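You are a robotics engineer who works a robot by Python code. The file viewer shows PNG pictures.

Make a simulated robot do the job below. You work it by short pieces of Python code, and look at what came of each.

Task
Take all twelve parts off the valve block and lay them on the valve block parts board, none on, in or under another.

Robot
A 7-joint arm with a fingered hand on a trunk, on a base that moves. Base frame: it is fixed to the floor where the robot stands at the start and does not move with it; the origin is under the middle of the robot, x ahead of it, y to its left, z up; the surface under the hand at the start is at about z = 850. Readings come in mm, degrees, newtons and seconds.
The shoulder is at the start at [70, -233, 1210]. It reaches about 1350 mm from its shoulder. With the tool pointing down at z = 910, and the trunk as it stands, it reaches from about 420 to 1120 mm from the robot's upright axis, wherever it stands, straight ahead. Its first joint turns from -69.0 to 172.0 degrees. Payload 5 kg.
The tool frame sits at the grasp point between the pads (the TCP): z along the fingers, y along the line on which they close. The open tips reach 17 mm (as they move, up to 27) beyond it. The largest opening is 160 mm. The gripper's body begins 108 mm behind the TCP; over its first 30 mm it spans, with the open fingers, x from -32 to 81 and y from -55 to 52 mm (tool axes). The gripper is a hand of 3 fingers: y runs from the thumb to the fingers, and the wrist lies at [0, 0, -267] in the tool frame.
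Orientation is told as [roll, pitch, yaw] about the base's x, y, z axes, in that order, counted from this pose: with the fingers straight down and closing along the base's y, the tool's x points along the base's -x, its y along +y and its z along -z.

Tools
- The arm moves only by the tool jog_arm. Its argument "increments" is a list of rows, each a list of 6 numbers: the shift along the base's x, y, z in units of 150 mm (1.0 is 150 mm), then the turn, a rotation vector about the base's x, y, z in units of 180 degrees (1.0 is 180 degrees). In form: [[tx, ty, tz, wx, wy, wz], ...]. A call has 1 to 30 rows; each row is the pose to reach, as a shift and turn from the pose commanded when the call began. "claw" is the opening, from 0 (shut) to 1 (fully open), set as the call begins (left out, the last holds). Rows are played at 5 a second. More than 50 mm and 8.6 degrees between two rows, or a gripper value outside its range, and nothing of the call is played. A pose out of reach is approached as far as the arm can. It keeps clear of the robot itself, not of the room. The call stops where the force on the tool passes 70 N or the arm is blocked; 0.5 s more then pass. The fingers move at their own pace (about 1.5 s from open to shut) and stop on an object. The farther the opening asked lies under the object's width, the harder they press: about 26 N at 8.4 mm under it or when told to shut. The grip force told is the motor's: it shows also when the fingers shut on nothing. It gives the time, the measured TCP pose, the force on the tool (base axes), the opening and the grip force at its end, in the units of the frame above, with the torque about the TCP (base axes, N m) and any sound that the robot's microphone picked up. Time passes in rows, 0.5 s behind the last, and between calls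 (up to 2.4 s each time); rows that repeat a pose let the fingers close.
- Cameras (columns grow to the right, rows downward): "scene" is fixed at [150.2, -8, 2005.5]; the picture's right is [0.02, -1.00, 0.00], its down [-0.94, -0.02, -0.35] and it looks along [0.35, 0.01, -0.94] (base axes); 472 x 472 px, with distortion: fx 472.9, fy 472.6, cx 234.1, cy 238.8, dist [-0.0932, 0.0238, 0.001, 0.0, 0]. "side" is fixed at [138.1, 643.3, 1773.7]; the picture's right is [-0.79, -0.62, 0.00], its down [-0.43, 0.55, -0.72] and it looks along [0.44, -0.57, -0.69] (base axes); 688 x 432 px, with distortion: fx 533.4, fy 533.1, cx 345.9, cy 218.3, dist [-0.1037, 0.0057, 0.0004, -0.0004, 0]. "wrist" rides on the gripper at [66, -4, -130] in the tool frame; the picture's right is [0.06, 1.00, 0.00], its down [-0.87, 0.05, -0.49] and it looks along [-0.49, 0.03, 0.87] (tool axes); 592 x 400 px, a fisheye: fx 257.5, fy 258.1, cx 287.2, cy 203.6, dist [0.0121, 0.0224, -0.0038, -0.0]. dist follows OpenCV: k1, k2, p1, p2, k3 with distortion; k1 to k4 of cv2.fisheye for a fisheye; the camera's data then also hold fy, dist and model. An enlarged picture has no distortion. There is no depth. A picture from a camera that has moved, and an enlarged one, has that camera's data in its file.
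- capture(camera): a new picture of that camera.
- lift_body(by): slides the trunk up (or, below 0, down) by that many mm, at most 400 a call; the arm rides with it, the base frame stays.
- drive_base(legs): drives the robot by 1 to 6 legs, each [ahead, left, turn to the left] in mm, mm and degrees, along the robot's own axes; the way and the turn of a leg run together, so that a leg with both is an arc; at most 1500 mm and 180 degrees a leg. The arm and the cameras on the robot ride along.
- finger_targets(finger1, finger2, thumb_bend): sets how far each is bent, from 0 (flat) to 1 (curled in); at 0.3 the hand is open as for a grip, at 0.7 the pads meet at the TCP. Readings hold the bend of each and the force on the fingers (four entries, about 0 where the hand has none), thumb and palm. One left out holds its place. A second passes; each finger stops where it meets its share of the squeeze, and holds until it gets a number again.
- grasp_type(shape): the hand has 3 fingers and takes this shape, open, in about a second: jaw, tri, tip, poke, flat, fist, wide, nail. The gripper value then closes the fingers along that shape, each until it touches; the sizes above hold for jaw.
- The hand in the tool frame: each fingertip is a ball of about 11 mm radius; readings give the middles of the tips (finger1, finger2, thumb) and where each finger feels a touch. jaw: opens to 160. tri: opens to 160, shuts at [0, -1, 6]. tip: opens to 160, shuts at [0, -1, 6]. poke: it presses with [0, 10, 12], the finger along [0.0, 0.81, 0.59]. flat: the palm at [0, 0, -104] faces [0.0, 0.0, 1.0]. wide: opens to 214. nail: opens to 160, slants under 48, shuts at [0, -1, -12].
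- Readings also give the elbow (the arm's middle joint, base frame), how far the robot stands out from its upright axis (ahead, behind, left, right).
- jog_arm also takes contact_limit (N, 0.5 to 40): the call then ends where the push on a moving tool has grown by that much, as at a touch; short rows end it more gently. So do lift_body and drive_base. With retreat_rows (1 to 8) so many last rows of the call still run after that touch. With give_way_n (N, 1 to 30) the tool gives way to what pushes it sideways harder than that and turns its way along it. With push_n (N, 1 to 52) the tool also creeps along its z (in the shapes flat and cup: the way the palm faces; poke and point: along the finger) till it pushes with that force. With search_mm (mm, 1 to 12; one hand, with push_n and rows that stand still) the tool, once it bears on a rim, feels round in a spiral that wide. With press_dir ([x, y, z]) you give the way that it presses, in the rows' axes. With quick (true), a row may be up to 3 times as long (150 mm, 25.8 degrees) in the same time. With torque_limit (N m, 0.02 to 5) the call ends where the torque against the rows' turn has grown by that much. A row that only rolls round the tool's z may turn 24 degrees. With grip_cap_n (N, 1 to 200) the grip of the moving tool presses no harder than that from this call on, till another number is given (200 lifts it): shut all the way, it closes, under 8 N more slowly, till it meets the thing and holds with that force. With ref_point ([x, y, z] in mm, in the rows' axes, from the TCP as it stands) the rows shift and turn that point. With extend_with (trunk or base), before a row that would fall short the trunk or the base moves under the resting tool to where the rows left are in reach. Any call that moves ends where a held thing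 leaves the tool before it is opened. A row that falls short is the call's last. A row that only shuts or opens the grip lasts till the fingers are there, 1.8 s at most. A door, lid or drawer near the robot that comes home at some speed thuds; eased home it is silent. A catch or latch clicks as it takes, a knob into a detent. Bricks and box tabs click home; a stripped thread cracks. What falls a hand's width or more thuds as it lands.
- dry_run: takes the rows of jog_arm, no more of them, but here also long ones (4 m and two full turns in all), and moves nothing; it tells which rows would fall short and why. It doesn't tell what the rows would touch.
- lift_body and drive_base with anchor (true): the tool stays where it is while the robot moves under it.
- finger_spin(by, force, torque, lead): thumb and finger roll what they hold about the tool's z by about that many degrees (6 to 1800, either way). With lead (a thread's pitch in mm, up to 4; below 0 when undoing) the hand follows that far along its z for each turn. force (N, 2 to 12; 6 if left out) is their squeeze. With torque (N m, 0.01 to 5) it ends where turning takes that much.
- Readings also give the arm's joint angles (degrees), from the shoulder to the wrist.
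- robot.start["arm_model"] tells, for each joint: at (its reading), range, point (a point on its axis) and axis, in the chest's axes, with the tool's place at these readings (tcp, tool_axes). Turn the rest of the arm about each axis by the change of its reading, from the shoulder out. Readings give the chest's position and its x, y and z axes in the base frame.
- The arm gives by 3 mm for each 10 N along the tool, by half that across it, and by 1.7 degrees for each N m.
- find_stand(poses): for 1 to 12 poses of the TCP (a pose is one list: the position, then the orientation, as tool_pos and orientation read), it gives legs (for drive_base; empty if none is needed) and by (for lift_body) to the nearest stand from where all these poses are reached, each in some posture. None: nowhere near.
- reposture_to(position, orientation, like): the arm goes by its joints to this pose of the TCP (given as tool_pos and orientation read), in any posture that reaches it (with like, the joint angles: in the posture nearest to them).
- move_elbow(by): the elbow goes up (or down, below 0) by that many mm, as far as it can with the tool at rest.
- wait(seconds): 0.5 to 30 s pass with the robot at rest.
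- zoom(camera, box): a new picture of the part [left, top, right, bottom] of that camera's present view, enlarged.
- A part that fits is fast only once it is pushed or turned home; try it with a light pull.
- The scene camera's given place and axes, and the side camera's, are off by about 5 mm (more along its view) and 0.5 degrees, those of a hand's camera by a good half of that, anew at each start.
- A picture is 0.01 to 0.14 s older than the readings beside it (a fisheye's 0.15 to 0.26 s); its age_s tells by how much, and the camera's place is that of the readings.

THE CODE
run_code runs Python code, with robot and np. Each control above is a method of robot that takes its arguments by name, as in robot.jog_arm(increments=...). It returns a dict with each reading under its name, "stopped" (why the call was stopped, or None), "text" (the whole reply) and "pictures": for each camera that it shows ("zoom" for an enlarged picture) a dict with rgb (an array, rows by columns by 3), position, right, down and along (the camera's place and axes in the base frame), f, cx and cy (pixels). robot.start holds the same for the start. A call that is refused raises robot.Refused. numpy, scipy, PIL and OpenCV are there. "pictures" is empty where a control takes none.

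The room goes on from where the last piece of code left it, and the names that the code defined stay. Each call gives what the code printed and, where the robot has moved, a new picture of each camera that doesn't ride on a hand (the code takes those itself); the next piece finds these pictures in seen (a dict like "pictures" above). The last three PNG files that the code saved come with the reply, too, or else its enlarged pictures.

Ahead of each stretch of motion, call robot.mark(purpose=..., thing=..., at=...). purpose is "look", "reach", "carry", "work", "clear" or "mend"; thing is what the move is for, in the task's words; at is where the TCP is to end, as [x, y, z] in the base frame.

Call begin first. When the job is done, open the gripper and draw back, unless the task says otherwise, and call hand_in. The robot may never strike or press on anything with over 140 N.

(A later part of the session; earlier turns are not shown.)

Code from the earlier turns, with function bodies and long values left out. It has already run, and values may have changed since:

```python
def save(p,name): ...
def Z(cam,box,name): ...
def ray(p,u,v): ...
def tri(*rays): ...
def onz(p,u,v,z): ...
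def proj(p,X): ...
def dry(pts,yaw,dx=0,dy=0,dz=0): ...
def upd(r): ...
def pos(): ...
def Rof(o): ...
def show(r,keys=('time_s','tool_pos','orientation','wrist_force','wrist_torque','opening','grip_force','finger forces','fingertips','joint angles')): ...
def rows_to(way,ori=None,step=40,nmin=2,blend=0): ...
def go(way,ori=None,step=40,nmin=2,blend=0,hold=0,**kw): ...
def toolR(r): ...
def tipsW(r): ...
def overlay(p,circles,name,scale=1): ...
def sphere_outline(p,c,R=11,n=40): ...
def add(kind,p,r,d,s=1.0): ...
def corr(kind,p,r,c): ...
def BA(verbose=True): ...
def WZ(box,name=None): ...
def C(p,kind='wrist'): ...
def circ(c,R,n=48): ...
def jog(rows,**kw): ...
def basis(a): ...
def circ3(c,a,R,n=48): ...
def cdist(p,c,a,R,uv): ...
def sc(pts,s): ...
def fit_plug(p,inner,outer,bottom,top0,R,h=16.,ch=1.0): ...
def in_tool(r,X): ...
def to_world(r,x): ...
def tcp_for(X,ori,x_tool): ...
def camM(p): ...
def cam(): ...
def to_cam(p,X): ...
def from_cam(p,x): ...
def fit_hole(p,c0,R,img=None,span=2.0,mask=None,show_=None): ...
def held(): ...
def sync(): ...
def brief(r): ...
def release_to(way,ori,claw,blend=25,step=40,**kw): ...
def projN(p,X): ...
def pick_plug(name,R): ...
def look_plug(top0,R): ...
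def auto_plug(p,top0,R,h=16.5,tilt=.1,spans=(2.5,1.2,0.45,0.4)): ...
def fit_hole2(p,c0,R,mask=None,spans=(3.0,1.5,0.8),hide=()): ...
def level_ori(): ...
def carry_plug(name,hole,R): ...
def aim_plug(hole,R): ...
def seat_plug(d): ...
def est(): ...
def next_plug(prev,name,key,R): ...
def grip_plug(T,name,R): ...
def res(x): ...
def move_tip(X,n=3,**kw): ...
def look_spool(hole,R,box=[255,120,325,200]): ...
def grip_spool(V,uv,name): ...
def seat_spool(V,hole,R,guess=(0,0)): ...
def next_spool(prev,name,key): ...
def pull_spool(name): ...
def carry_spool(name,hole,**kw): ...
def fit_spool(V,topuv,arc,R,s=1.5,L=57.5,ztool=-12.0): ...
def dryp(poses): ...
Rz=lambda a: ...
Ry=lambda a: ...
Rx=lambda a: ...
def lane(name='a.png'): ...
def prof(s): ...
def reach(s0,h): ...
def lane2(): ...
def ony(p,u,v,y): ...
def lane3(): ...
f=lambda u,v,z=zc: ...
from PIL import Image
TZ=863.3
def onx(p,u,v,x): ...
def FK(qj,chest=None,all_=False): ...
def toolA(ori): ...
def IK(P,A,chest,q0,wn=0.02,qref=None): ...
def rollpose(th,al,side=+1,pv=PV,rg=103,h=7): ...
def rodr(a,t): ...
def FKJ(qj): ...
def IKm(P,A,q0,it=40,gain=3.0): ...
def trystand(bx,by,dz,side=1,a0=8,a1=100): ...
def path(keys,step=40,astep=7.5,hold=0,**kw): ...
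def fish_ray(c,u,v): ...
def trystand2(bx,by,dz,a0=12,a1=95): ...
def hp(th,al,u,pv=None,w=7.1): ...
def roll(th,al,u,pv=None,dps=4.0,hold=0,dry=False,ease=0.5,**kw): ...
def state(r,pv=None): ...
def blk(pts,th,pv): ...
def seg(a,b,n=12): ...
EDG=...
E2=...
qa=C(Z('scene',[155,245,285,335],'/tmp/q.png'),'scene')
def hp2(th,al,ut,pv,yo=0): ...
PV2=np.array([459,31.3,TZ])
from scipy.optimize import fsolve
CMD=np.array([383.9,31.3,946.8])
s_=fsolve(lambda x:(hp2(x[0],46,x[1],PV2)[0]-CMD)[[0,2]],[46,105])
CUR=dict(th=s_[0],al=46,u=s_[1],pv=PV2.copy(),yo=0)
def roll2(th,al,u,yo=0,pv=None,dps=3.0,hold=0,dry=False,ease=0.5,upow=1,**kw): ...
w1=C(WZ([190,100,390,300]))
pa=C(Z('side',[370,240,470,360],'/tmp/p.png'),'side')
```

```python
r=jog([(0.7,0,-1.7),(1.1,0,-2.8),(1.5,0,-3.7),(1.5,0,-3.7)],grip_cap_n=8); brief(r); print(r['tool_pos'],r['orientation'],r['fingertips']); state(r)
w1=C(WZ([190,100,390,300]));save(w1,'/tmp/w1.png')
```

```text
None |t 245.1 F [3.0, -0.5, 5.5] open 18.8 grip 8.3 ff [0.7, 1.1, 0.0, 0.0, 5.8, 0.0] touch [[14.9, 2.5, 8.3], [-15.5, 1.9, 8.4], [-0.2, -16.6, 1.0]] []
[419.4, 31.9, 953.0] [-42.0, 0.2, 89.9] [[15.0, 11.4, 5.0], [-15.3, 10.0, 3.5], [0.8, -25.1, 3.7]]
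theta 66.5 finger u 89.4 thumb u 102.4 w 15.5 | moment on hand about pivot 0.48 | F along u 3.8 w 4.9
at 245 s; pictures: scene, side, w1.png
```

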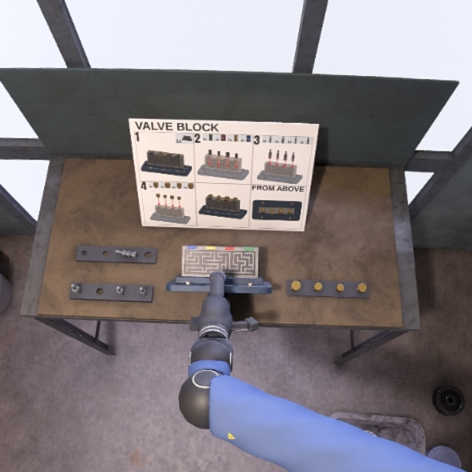

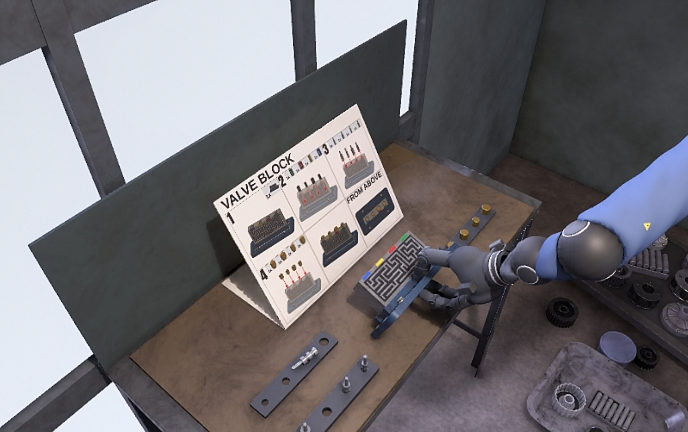

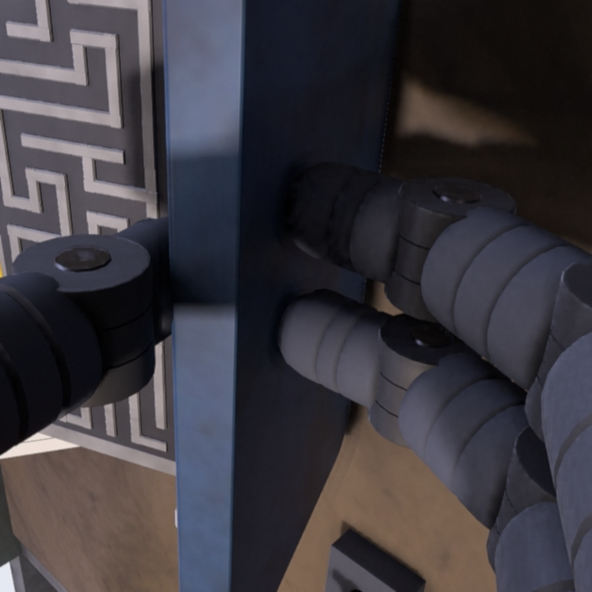

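```python
r=jog([(0,0,0)]*3,claw=0.0,grip_cap_n=200); brief(r); print(r['tool_pos'],r['orientation'],r['fingertips']); state(r)
s_=fsolve(lambda x:(hp2(x[0],48,x[1],PV2)[0]-np.array([419.2,0,951.5]))[[0,2]],[66,101]); print(s_)
CUR=dict(th=s_[0],al=48,u=s_[1],pv=PV2.copy(),yo=0)
print(roll2(80,46,s_[1]-2,dry=True))
if r['grip_force']>20:
    r=roll2(80,46,s_[1]-2)
w1=C(WZ([190,100,390,300]));save(w1,'/tmp/w1.png')
pa=C(Z('side',[370,240,470,360],'/tmp/p.png'),'side'); overlay(pa,[(blk(EDG,80,(459,30.5,TZ)),(255,0,0))],'/tmp/p.png',2)
```

```text
None |t 245.8 F [-0.1, 0.5, 2.8] open 18.2 grip 25.6 ff [10.2, 10.3, 0.1, 0.1, 22.0, 0.0] touch [[15.5, 3.0, 7.2], [-14.8, 2.6, 6.1], [0.3, -14.3, -0.1]] []
[419.6, 31.5, 952.2] [-41.8, 0.3, 89.8] [[14.6, 10.1, 5.1], [-15.3, 10.0, 3.5], [0.1, -21.9, 3.1]]
theta 65.7 finger u 90.1 thumb u 101.6 w 14.3 | moment on hand about pivot 0.26 | F along u 2.6 w 1.1
[63.2 99.4]
every row is in reach
fingertips at the last pose, as now bent (base frame): [[445.0, 17.0, 931.0], [445.0, 47.0, 931.0], [467.0, 32.0, 954.0]]
None |t 247.7 F [-5.2, -2.7, 18.4] open 20.5 grip 26.1 ff [22.7, 19.3, 0.0, 0.0, 39.6, 0.0] touch [[14.4, 6.1, 15.1], [-17.3, 6.1, 15.4], [-0.3, -28.7, -11.3]] []
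cmd [447.1  31.3 948.9] (-44.0, 0, 90) meas [444.2, 32.5, 954.9] [-41.2, 0.2, 89.9] tips [[14.9, 9.2, 4.1], [-15.3, 9.2, 2.7], [0.4, -30.3, 6.1]] T [0.04, 1.5, -0.02] q [143.1, 17.8, -119.1, 109.1, -62.7, 2.6, -1.1]
theta 83.0 finger u 76.7 thumb u 118.2 w 13.9 | moment on hand about pivot 1.30 | F along u 18.9 w -2.9
at 248 s; pictures: scene, side, w1.png, p.png
```

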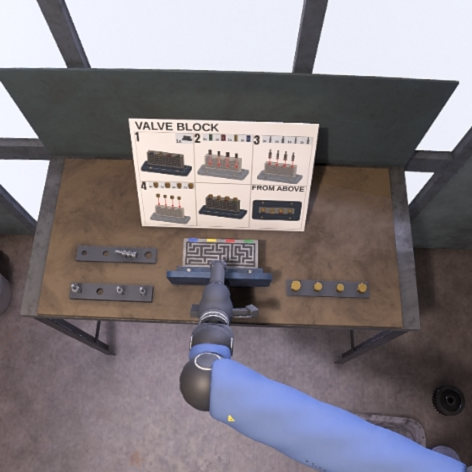

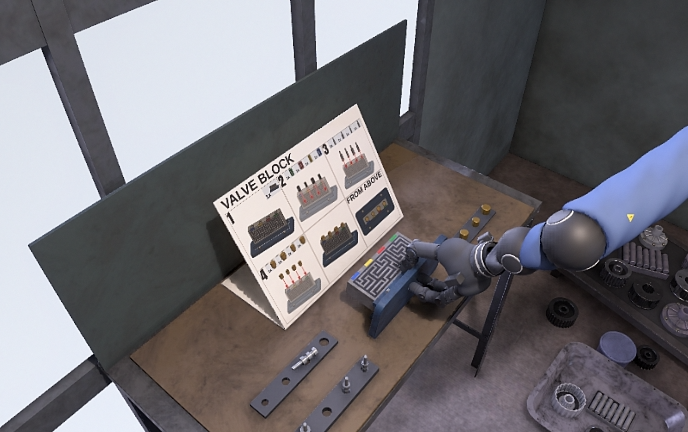

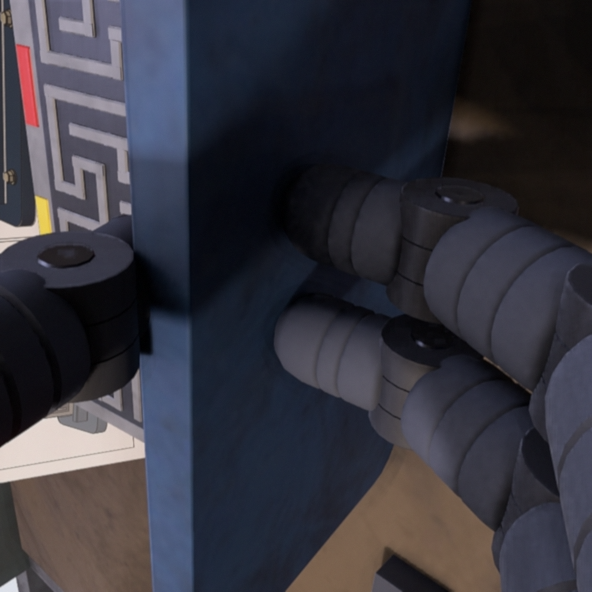

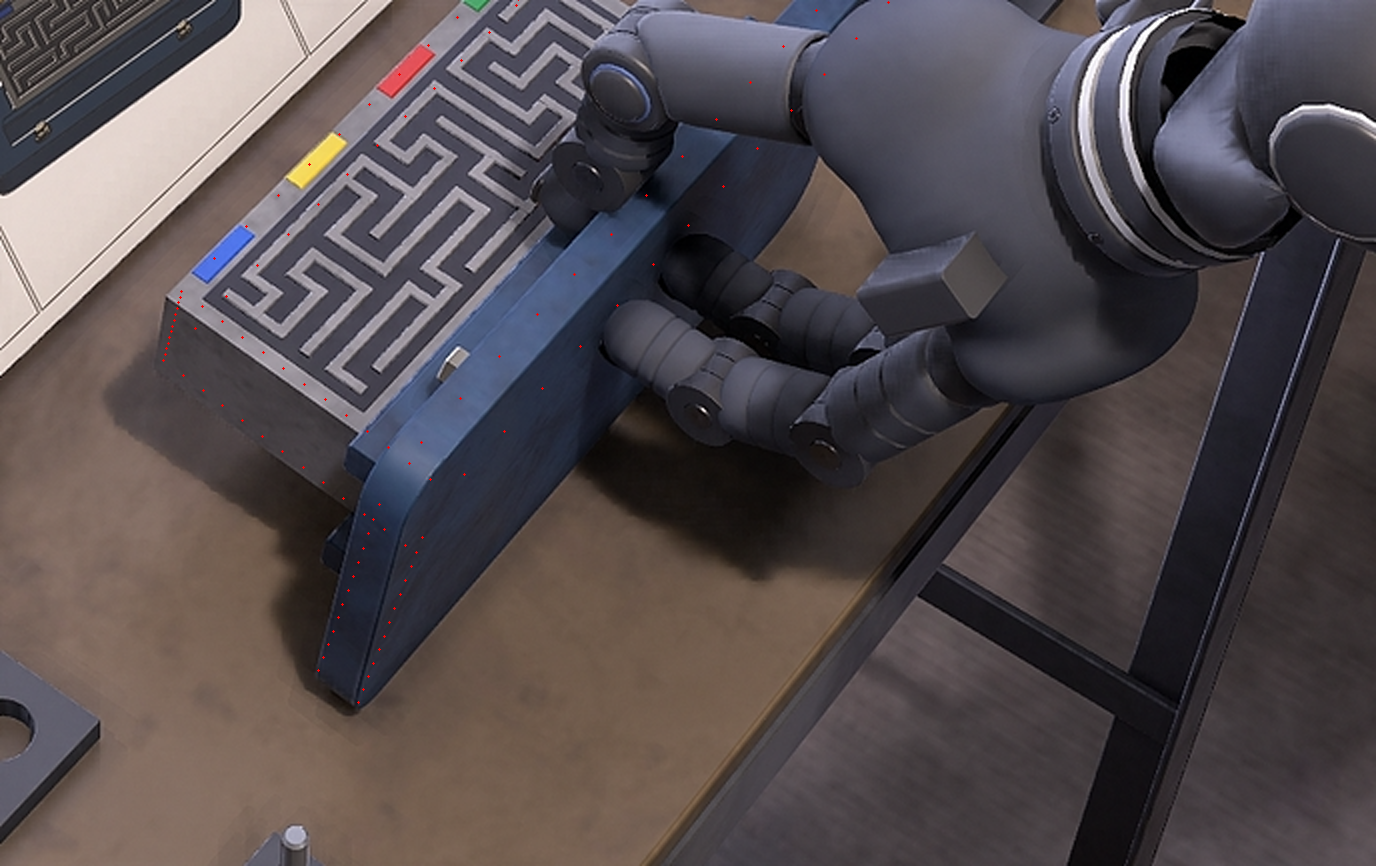

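```python
print(roll2(93,58.5,CUR['u']+3,dry=True))
r=roll2(93,58.5,CUR['u']+3)
pa=C(Z('side',[340,230,470,360],'/tmp/p.png'),'side'); overlay(pa,[(blk(EDG,97,(459,30.5,TZ)),(255,0,0))],'/tmp/p.png',2)
qa=C(Z('scene',[155,205,285,335],'/tmp/q.png'),'scene')
overlay(qa,[(blk(E2,97,(459,30.5,TZ)),(255,0,0))],'/tmp/q.png',2)
```

```text
every row is in reach
fingertips at the last pose, as now bent (base frame): [[463.0, 17.0, 937.0], [463.0, 47.0, 937.0], [498.0, 32.0, 955.0]]
None |t 249.2 F [-4.1, 2.3, 14.9] open 19.9 grip 26.1 ff [23.8, 19.3, 0.0, 0.0, 37.6, 0.1] touch [[15.1, 5.9, 15.4], [-16.2, 5.6, 15.4], [0.5, -29.5, -11.3]] []
cmd [466.8  31.3 952.1] (-31.5, 0, 90) meas [466.0, 32.3, 957.9] [-28.8, 0.0, 90.1] tips [[15.2, 10.2, 4.0], [-14.5, 9.8, 2.4], [0.1, -32.0, 6.0]] T [0.06, 1.54, -0.08] q [140.9, 16.0, -119.4, 97.8, -64.6, 17.9, -10.0]
theta 96.8 finger u 78.9 thumb u 121.1 w 13.1 | moment on hand about pivot 1.05 | F along u 14.3 w -5.8
at 249 s; pictures: scene, side, p.png, q.png
```

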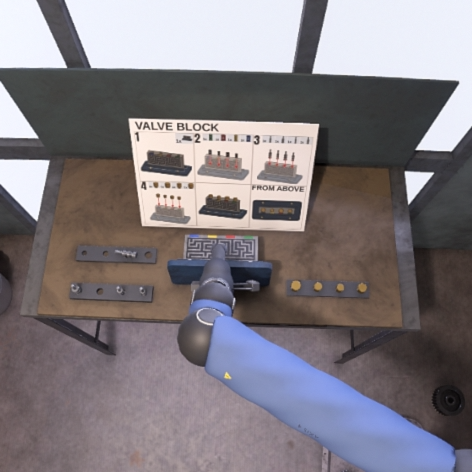

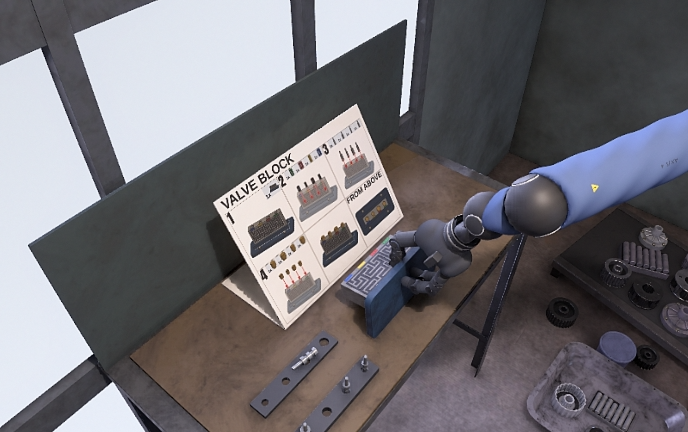

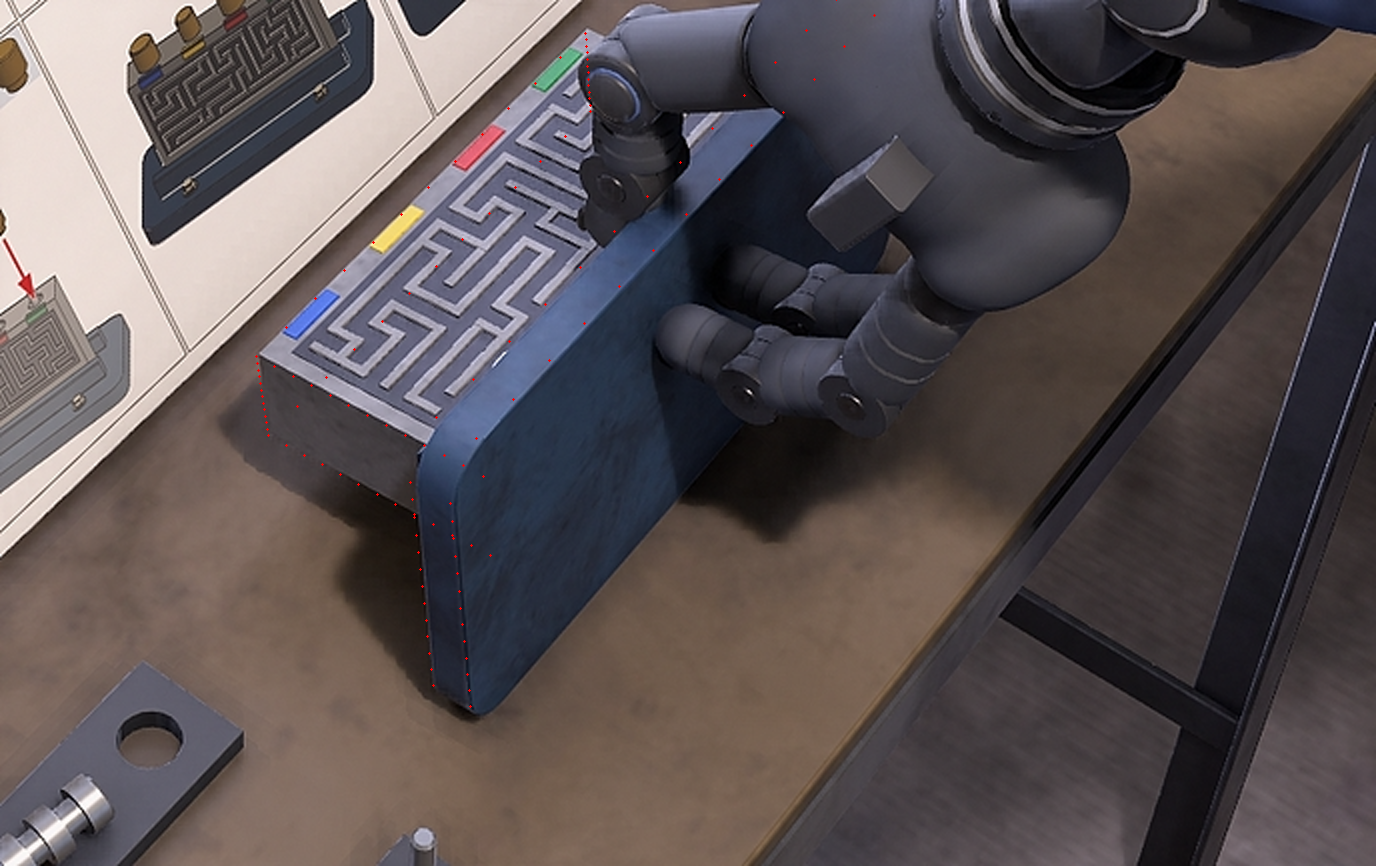

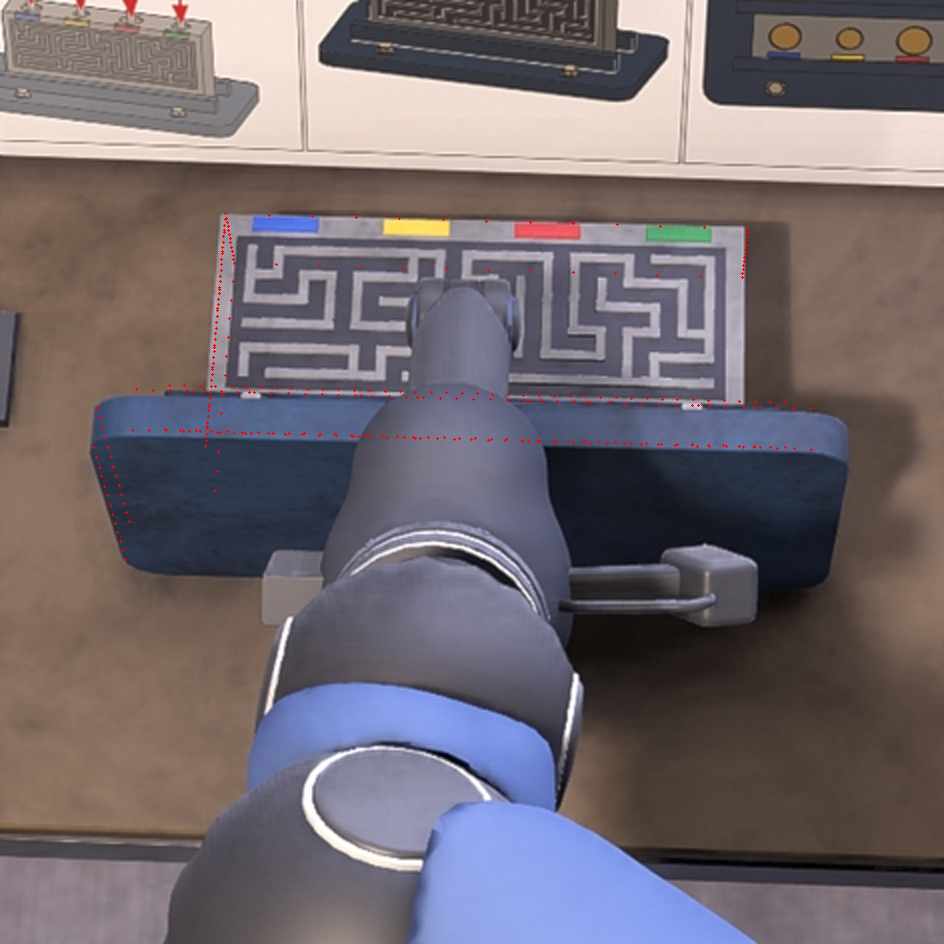

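```python
pvn=(460.3,31.3,TZ+4.4)
print(roll2(110,75.5,CUR['u']+2.5,pv=pvn,dry=True))
r=roll2(110,75.5,CUR['u']+2.5,pv=pvn,ease=0.7,hold=3); print(r['text'])
pa=C(Z('side',[300,200,470,370],'/tmp/p.png'),'side')
qa=C(Z('scene',[145,195,295,335],'/tmp/q.png'),'scene')
overlay(qa,[(blk(E2,116,(460.4,30.5,TZ+6.1)),(255,0,0))],'/tmp/q.png',2)
```

```text
every row is in reach
fingertips at the last pose, as now bent (base frame): [[488.0, 17.0, 939.0], [488.0, 47.0, 940.0], [528.0, 32.0, 947.0]]
None |t 251.1 F [5.6, -0.4, 4.0] open 19.3 grip 25.8 ff [21.8, 16.9, 0.0, 0.1, 40.7, 0.1] touch [[14.9, 6.7, 15.9], [-15.1, 6.1, 15.4], [0.5, -30.2, -10.9]] []
cmd [494.6  31.3 952.7] (-14.5, 0, 90) meas [495.9, 31.8, 955.2] [-11.4, -0.1, 90.1] tips [[15.2, 10.2, 4.0], [-14.3, 9.5, 4.1], [0.3, -31.9, 7.3]] T [-0.08, 1.67, -0.01] q [137.4, 9.2, -123.8, 78.8, -70.6, 39.6, -24.3]
theta 114.6 finger u 78.0 thumb u 120.9 w 14.0 | moment on hand about pivot 2.02 | F along u 6.0 w 3.4
time_s: 251.1
tool_pos: [495.9, 31.8, 955.2]
orientation: [-11.4, -0.1, 90.1]
wrist_force: [5.6, -0.4, 4.0]
mean force: [6.14, -0.03, 3.76]
wrist_torque: [-0.08, 1.67, -0.01]
opening: 19.3
grip_force: 25.8
shape: jaw
bend: [0.71, 0.71, 0.62]
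finger forces: [21.8, 16.9, 0.0, 0.1, 40.7, 0.1]
fingertips: [[15.2, 10.2, 4.0], [-14.3, 9.5, 4.1], [0.3, -31.9, 7.3]]
touch: [[14.9, 6.7, 15.9], [-15.1, 6.1, 15.4], [0.5, -30.2, -10.9]]
joint angles: [137.4, 9.2, -123.8, 78.8, -70.6, 39.6, -24.3]
elbow: [84.7, -258.2, 1309.2]
joints allow a turn about the tool's z of: [200.0, -160.0]
trunk travel left (down, up): [-302.0, 638.0]
robot x, y, heading: [-380.6, 36.3, -0.1]
stands out: [946.0, 280.0, 280.0, 391.0]
chest position: [-373.7, 33.4, 910.4]
chest axes: [[1.0, -0.002, -0.005], [0.002, 1.0, 0.002], [0.005, -0.002, 1.0]]
at 251 s; pictures: scene, side, p.png, q.png
```

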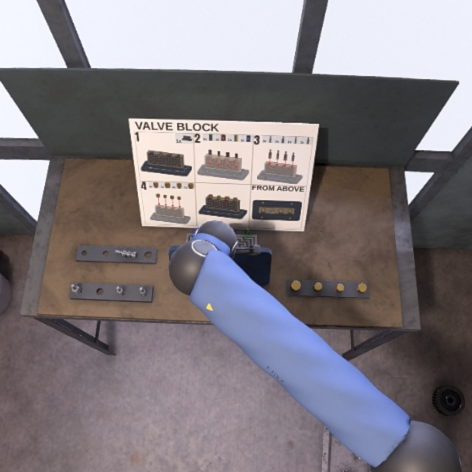

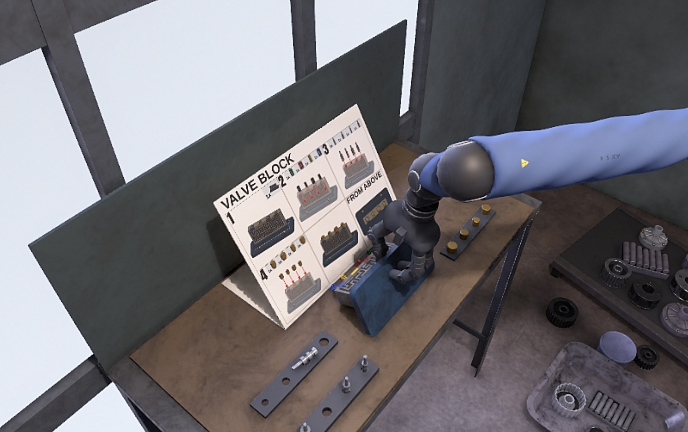

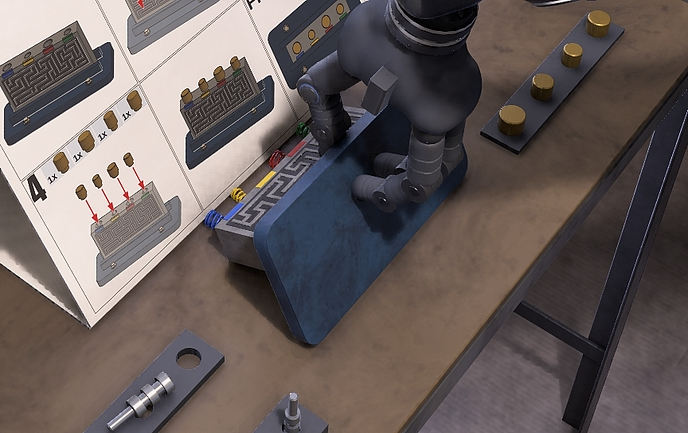

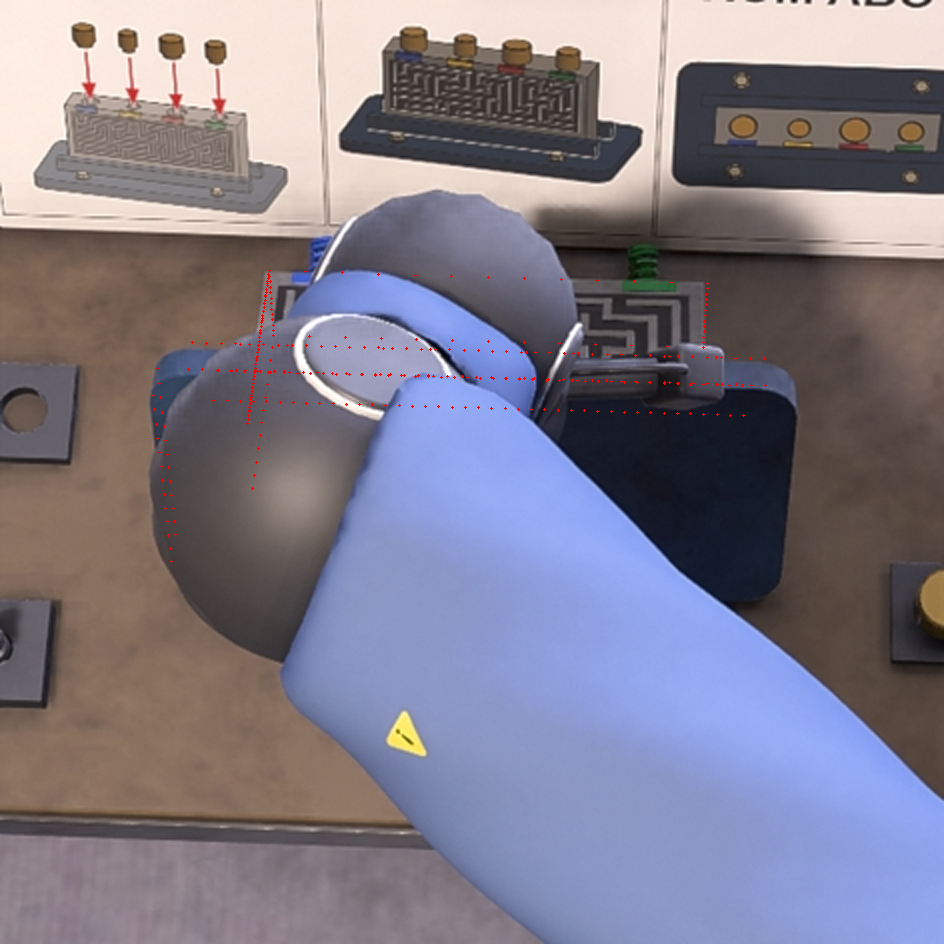

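```python
pa=C(Z('side',[322,240,386,296],'/tmp/p.png'),'side'); Image.fromarray(pa['rgb']).resize((1376,866),Image.LANCZOS).save('/tmp/p.png')
qa=C(Z('scene',[180,215,260,260],'/tmp/q.png'),'scene'); Image.fromarray(qa['rgb']).resize((944,944),Image.LANCZOS).save('/tmp/q.png')
w1=C(WZ([40,20,300,330]));save(w1,'/tmp/w1.png')
```

```text
at 251 s; pictures: p.png, q.png, w1.png
```

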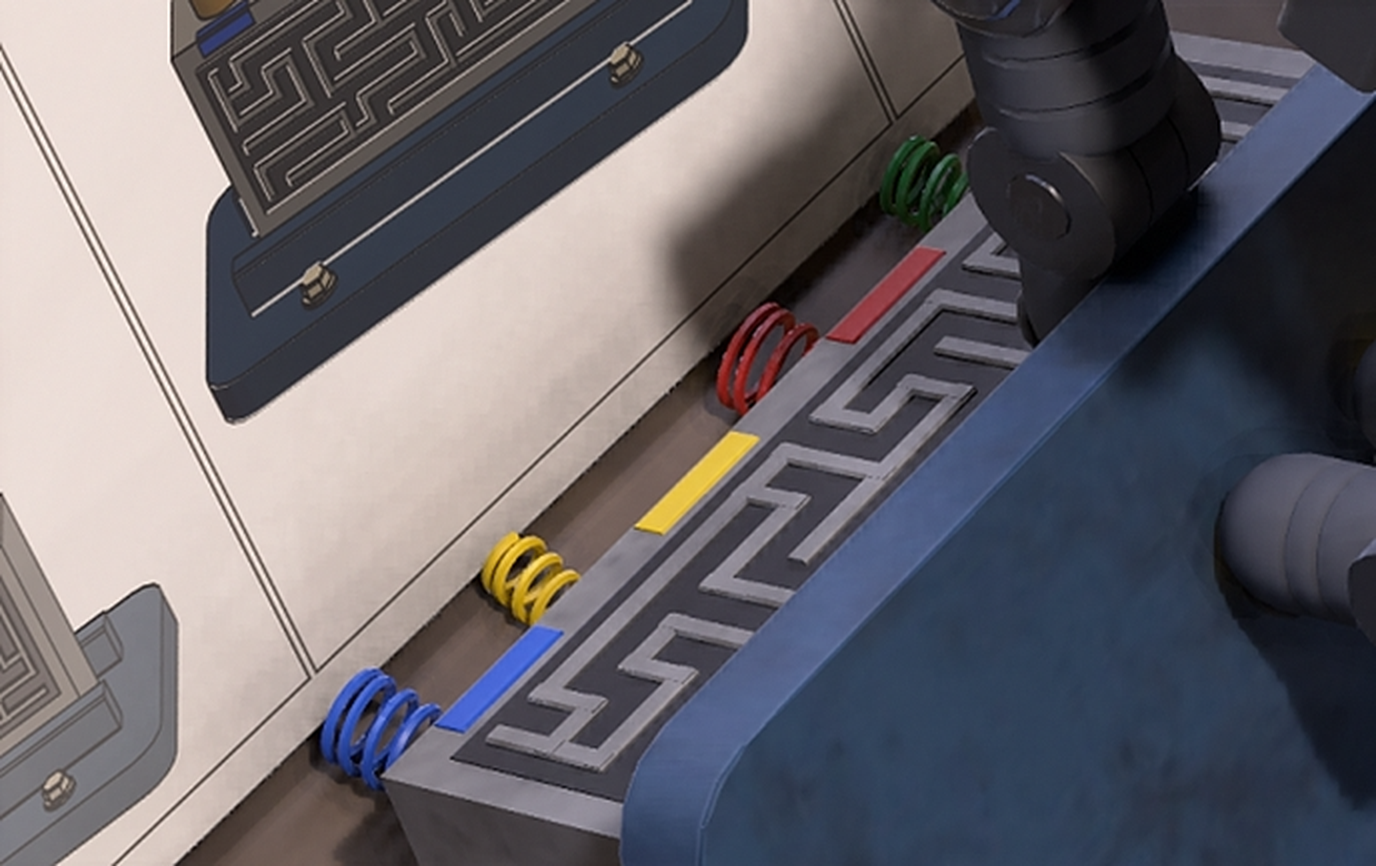

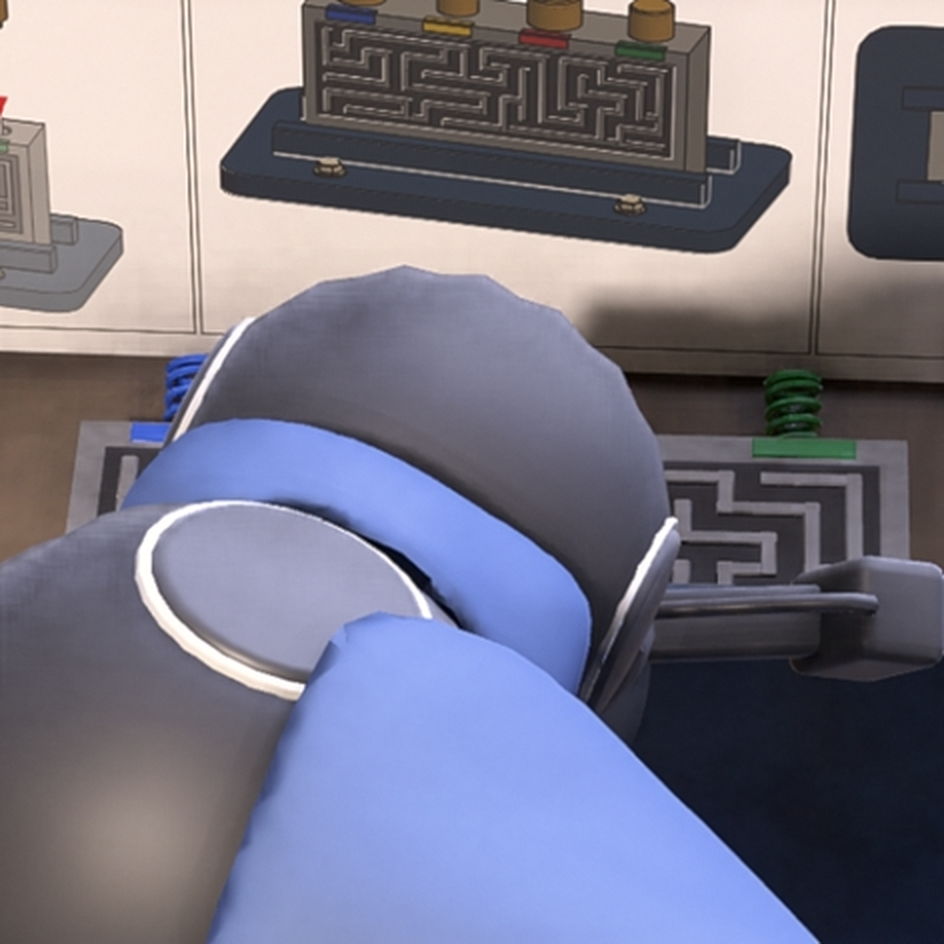

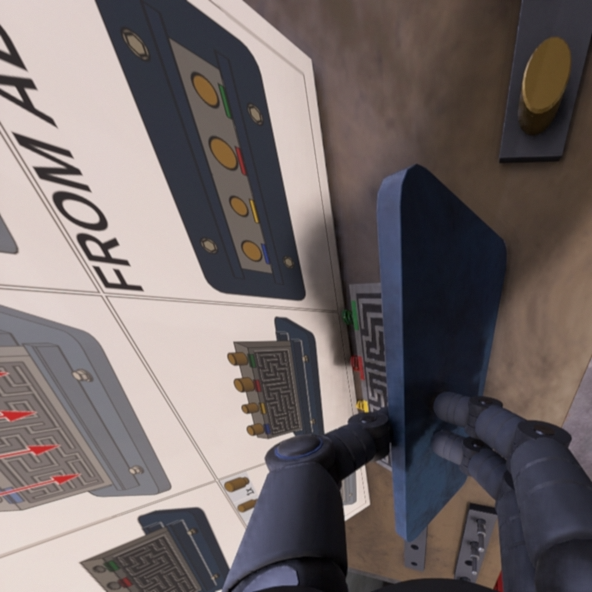

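```python
def rollN(segs,dps=3.5,hold=0,dry=False,ease=0.4,**kw):
    K=[np.r_[CUR['th'],CUR['al'],CUR['u'],CUR['pv']]]+[np.r_[s[0],s[1],s[2],s[3]] for s in segs]
    cost=np.r_[0,np.cumsum([max(abs(b[0]-a[0]),abs(b[1]-a[1]),1e-3) for a,b in zip(K[:-1],K[1:])])]
    n=max(2,int(np.ceil(cost[-1]/dps))); K=np.array(K); P0,o0=hp2(K[0,0],K[0,1],K[0,2],K[0,3:]); rows=[]
    for i in range(1,n+1):
        t=i/n; e=((1-ease)*t+ease*(3*t*t-2*t**3))*cost[-1]; k=[np.interp(e,cost,K[:,j]) for j in range(6)]
        P,o=hp2(k[0],k[1],k[2],k[3:])
        rows.append([float(v) for v in list((P-P0)/150)+list((Rof(o)*Rof(o0).inv()).as_rotvec(degrees=True)/180)])
    rows+=[rows[-1]]*hold
    if dry: return robot.dry_run(increments=rows)['text']
    r=upd(robot.jog_arm(increments=rows,**kw)); CUR.update(th=k[0],al=k[1],u=k[2],pv=np.array(k[3:]))
    brief(r); print('cmd',P,o,'meas',r['tool_pos'],r['orientation'],'tips',r['fingertips'],'T',r['wrist_torque'],'q',r['joint angles']); state(r); return r
u0=CUR['u']; print(u0)
robot.mark(purpose='work',thing='valve block (set it upright again)',at=[348,31,871])
segs=[(93,58.5,u0-1.5,PV2),(80,46,u0-3.5,PV2),(63,48,u0-4.5,PV2)]
print(rollN(segs,dry=True))
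r=rollN(segs)
pa=C(Z('side',[300,200,470,370],'/tmp/p.png'),'side'); overlay(pa,[(blk(EDG,66,(459,30.5,TZ)),(255,0,0))],'/tmp/p.png',2)
w1=C(WZ([190,100,390,300]));save(w1,'/tmp/w1.png')
```

```text
102.92960326709915
every row is in reach
fingertips at the last pose, as now bent (base frame): [[417.0, 17.0, 933.0], [417.0, 47.0, 933.0], [450.0, 32.0, 959.0]]
None |t 254.3 F [3.9, 0.6, 3.4] open 16.4 grip 26.1 ff [7.8, 7.4, 0.0, 0.0, 23.5, 0.0] touch [[15.2, -1.2, 6.9], [-15.0, -1.3, 5.9], [1.1, -19.5, 4.6]] []
cmd [419.4  31.3 950.6] (np.float64(-42.0), 0, 90) meas [422.2, 31.1, 949.9] [-41.9, 0.2, 90.0] tips [[14.6, 6.7, 4.1], [-15.8, 7.1, 2.8], [0.1, -25.5, 3.7]] T [-0.02, -0.06, 0.0] q [144.3, 18.2, -118.7, 112.7, -63.1, 1.4, 1.7]
theta 69.1 finger u 88.5 thumb u 96.7 w 16.4 | moment on hand about pivot 0.40 | F along u 1.8 w 4.9
at 254 s; pictures: scene, side, p.png, w1.png
```

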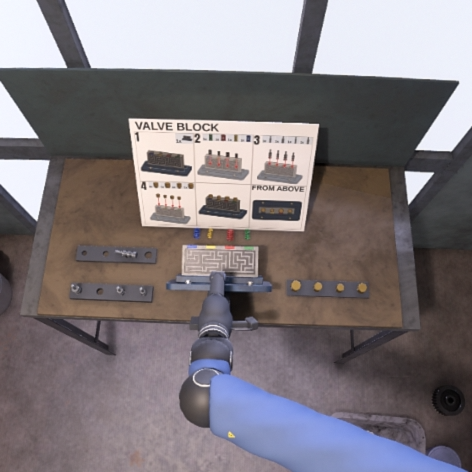

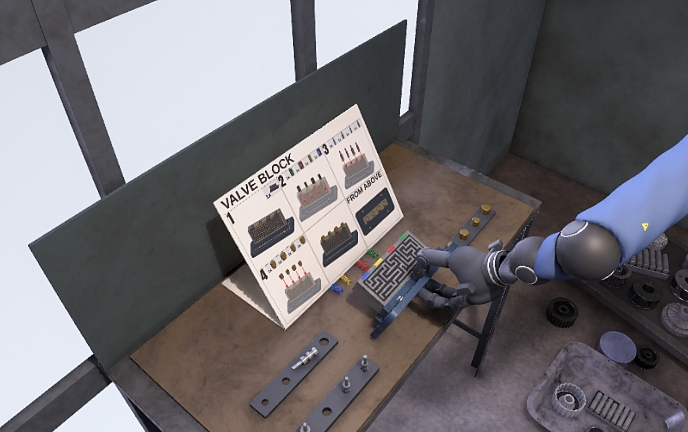

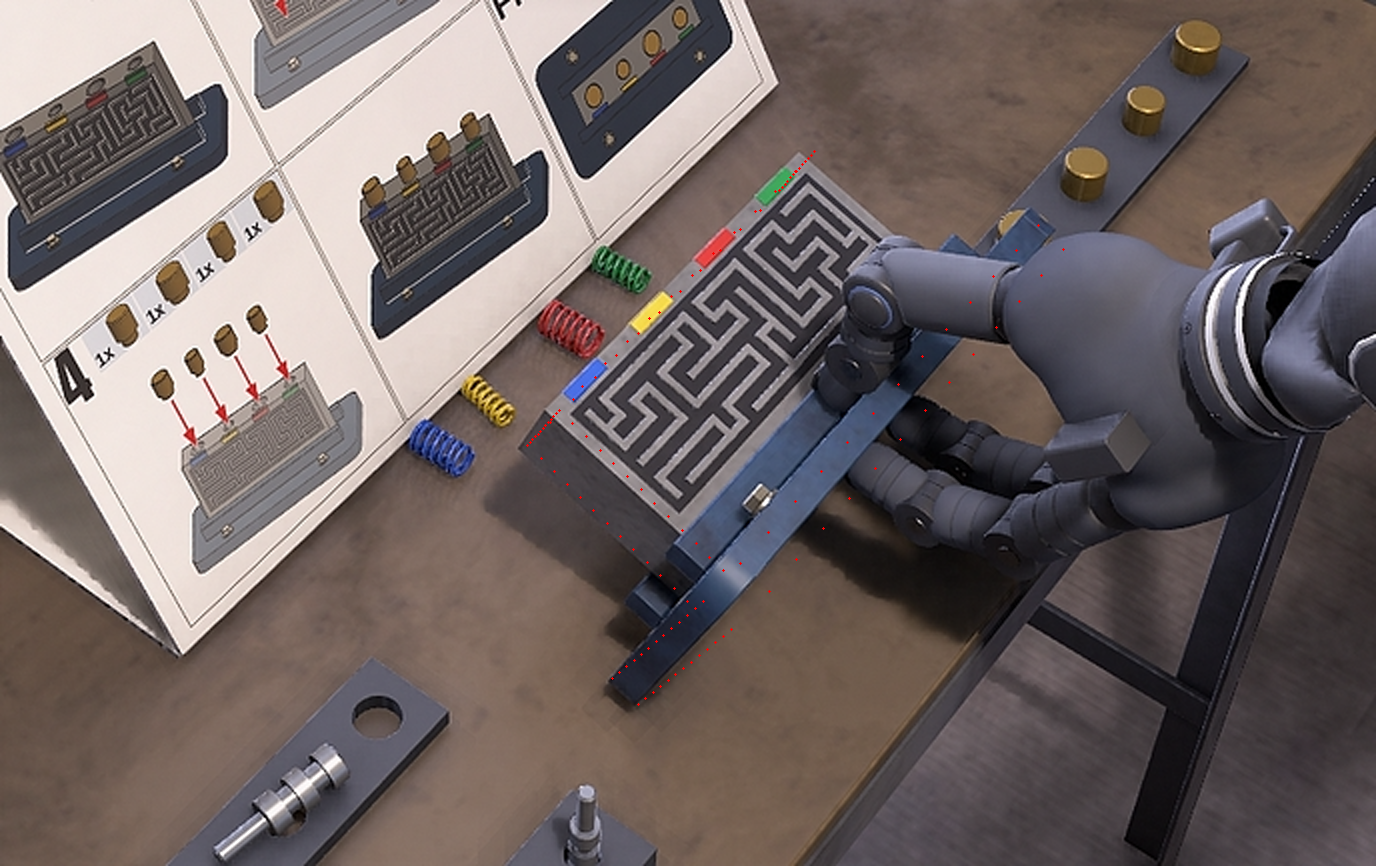

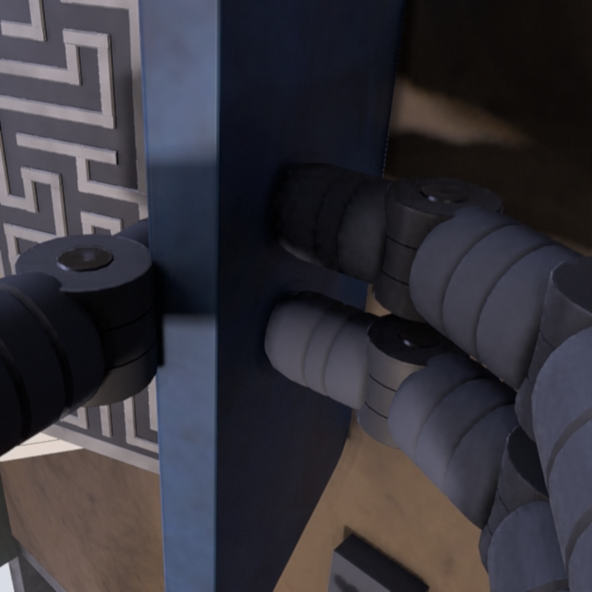

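```python
segs=[(45,45,103,PV2),(20,26,106,PV2)]
print(rollN(segs+[(0,11,106.5,PV2)],dry=True))
r=rollN(segs)
pa=C(Z('side',[360,230,510,380],'/tmp/p.png'),'side'); overlay(pa,[(blk(EDG,14,(459,30.5,TZ)),(255,0,0))],'/tmp/p.png',2)
w1=C(WZ([190,100,390,300]));save(w1,'/tmp/w1.png'); print(tipsW(r))
```

```text
every row is in reach
fingertips at the last pose, as now bent (base frame): [[351.0, 17.0, 855.0], [350.0, 47.0, 855.0], [357.0, 32.0, 886.0]]
None |t 257.3 F [-6.5, 0.7, -26.0] open 13.0 grip 25.3 ff [17.8, 16.9, 0.1, 0.0, 8.4, 0.0] touch [[15.3, 9.3, 5.8], [-15.7, 10.6, 6.4], [0.7, -3.4, 1.3]] []
cmd [357.3  31.3 906.7] (np.float64(-64.0), 0, 90) meas [356.1, 32.5, 895.5] [-63.1, 0.5, 90.3] tips [[14.8, 17.0, 7.8], [-14.7, 16.2, 7.6], [-0.3, -11.4, 0.1]] T [0.06, 0.1, 0.02] q [145.5, 10.7, -122.6, 132.9, -68.9, -28.5, 28.3]
theta 11.4 finger u 104.0 thumb u 105.1 w 14.2 | moment on hand about pivot -2.78 | F along u 1.2 w -26.8
[[355.4  17.5 876.9]
 [355.5  47.  877.5]
 [361.3  32.9 905.6]]
at 257 s; pictures: scene, side, p.png, w1.png
```

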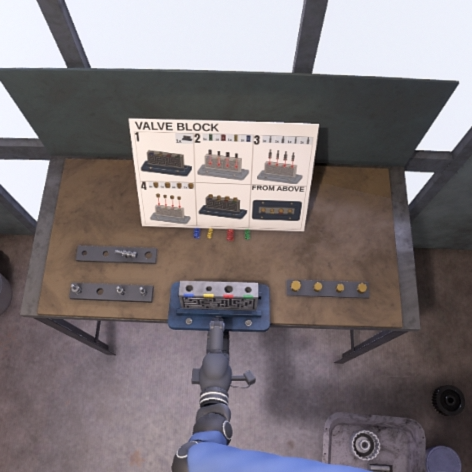

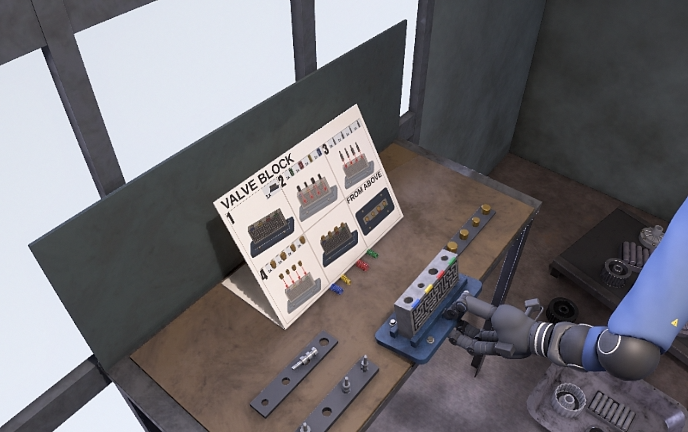

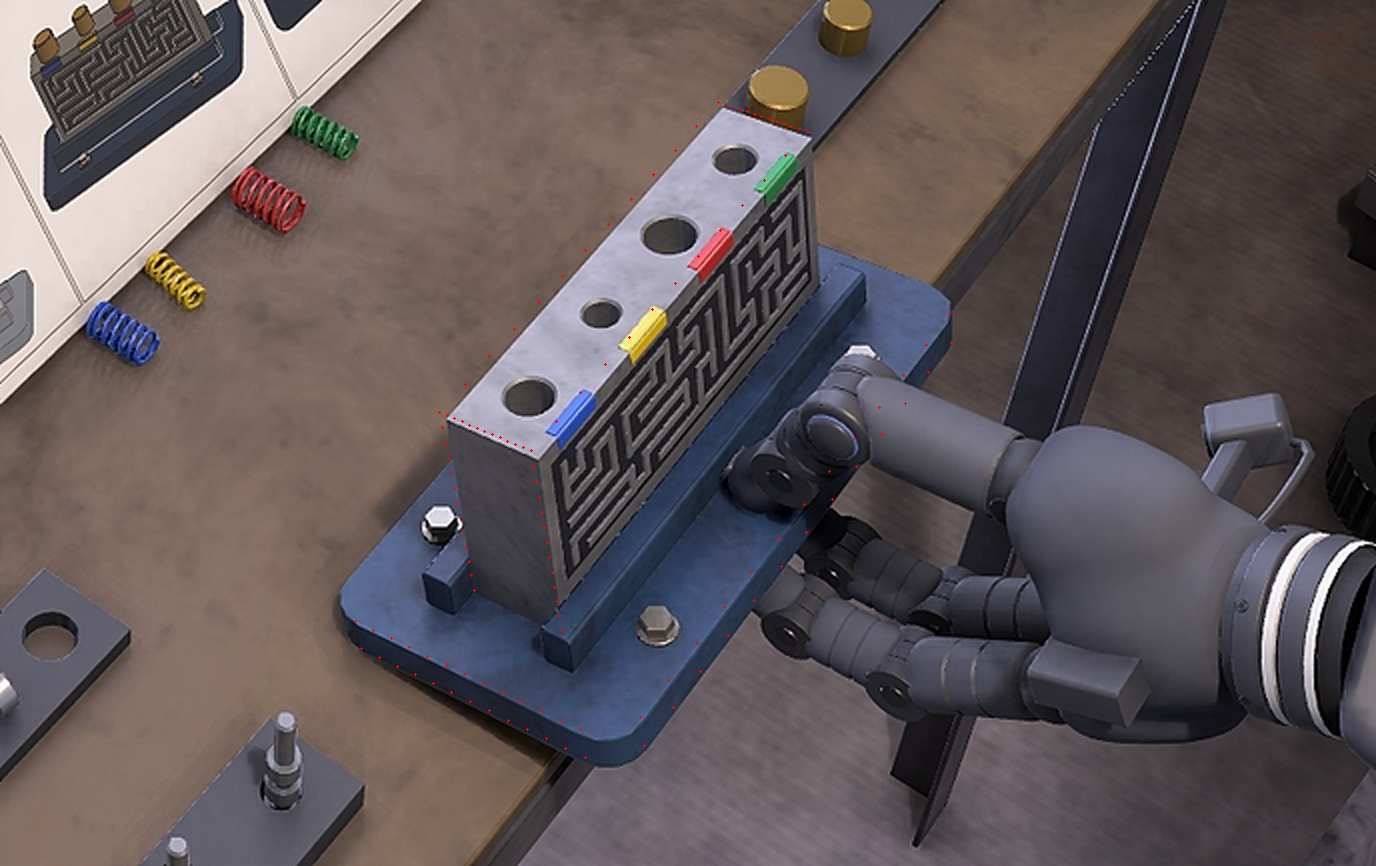

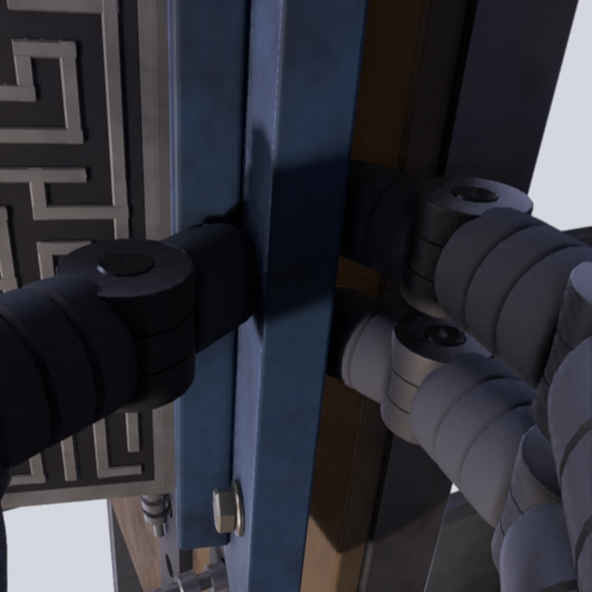

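```python
r=rollN([(0.5,11,106.5,PV2)],dps=2.0,ease=0.3); print(tipsW(r)); print(r['text'][-300:])
w1=C(WZ([190,100,390,300]));save(w1,'/tmp/w1.png')
qa=C(Z('scene',[180,215,260,260],'/tmp/q.png'),'scene'); Image.fromarray(qa['rgb']).resize((944,944),Image.LANCZOS).save('/tmp/q.png')
```

```text
None |t 259.8 F [-0.3, -3.1, 2.2] open 12.3 grip 26.2 ff [10.9, 10.6, 0.1, 0.1, 23.4, 0.0] touch [[15.1, 7.0, 6.2], [-15.6, 7.1, 6.4], [-0.9, -6.0, 1.6]] []
cmd [346.8  31.3 870.7] (np.float64(-79.0), 0, 90) meas [348.4, 33.0, 868.4] [-79.0, 0.0, 90.3] tips [[15.7, 14.1, 8.1], [-14.9, 14.1, 6.9], [0.6, -14.9, 1.0]] T [-0.02, -0.03, -0.05] q [148.1, -11.4, -136.7, 137.7, -76.4, -45.1, 62.1]
theta -1.6 finger u 105.8 thumb u 107.5 w 13.8 | moment on hand about pivot 0.21 | F along u 0.2 w 2.2
[[353.7  17.3 853. ]
 [352.4  47.9 853.2]
 [352.2  32.4 882.8]]
low a turn about the tool's z of: [110.0, -60.0]
trunk travel left (down, up): [-302.0, 638.0]
robot x, y, heading: [-380.6, 36.2, -0.1]
stands out: [749.0, 280.0, 280.0, 316.0]
chest position: [-377.2, 34.7, 912.8]
chest axes: [[1.0, -0.0022, -0.0031], [0.0022, 1.0, 0.0014], [0.0031, -0.0014, 1.0]]
at 260 s; pictures: scene, side, w1.png, q.png
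```

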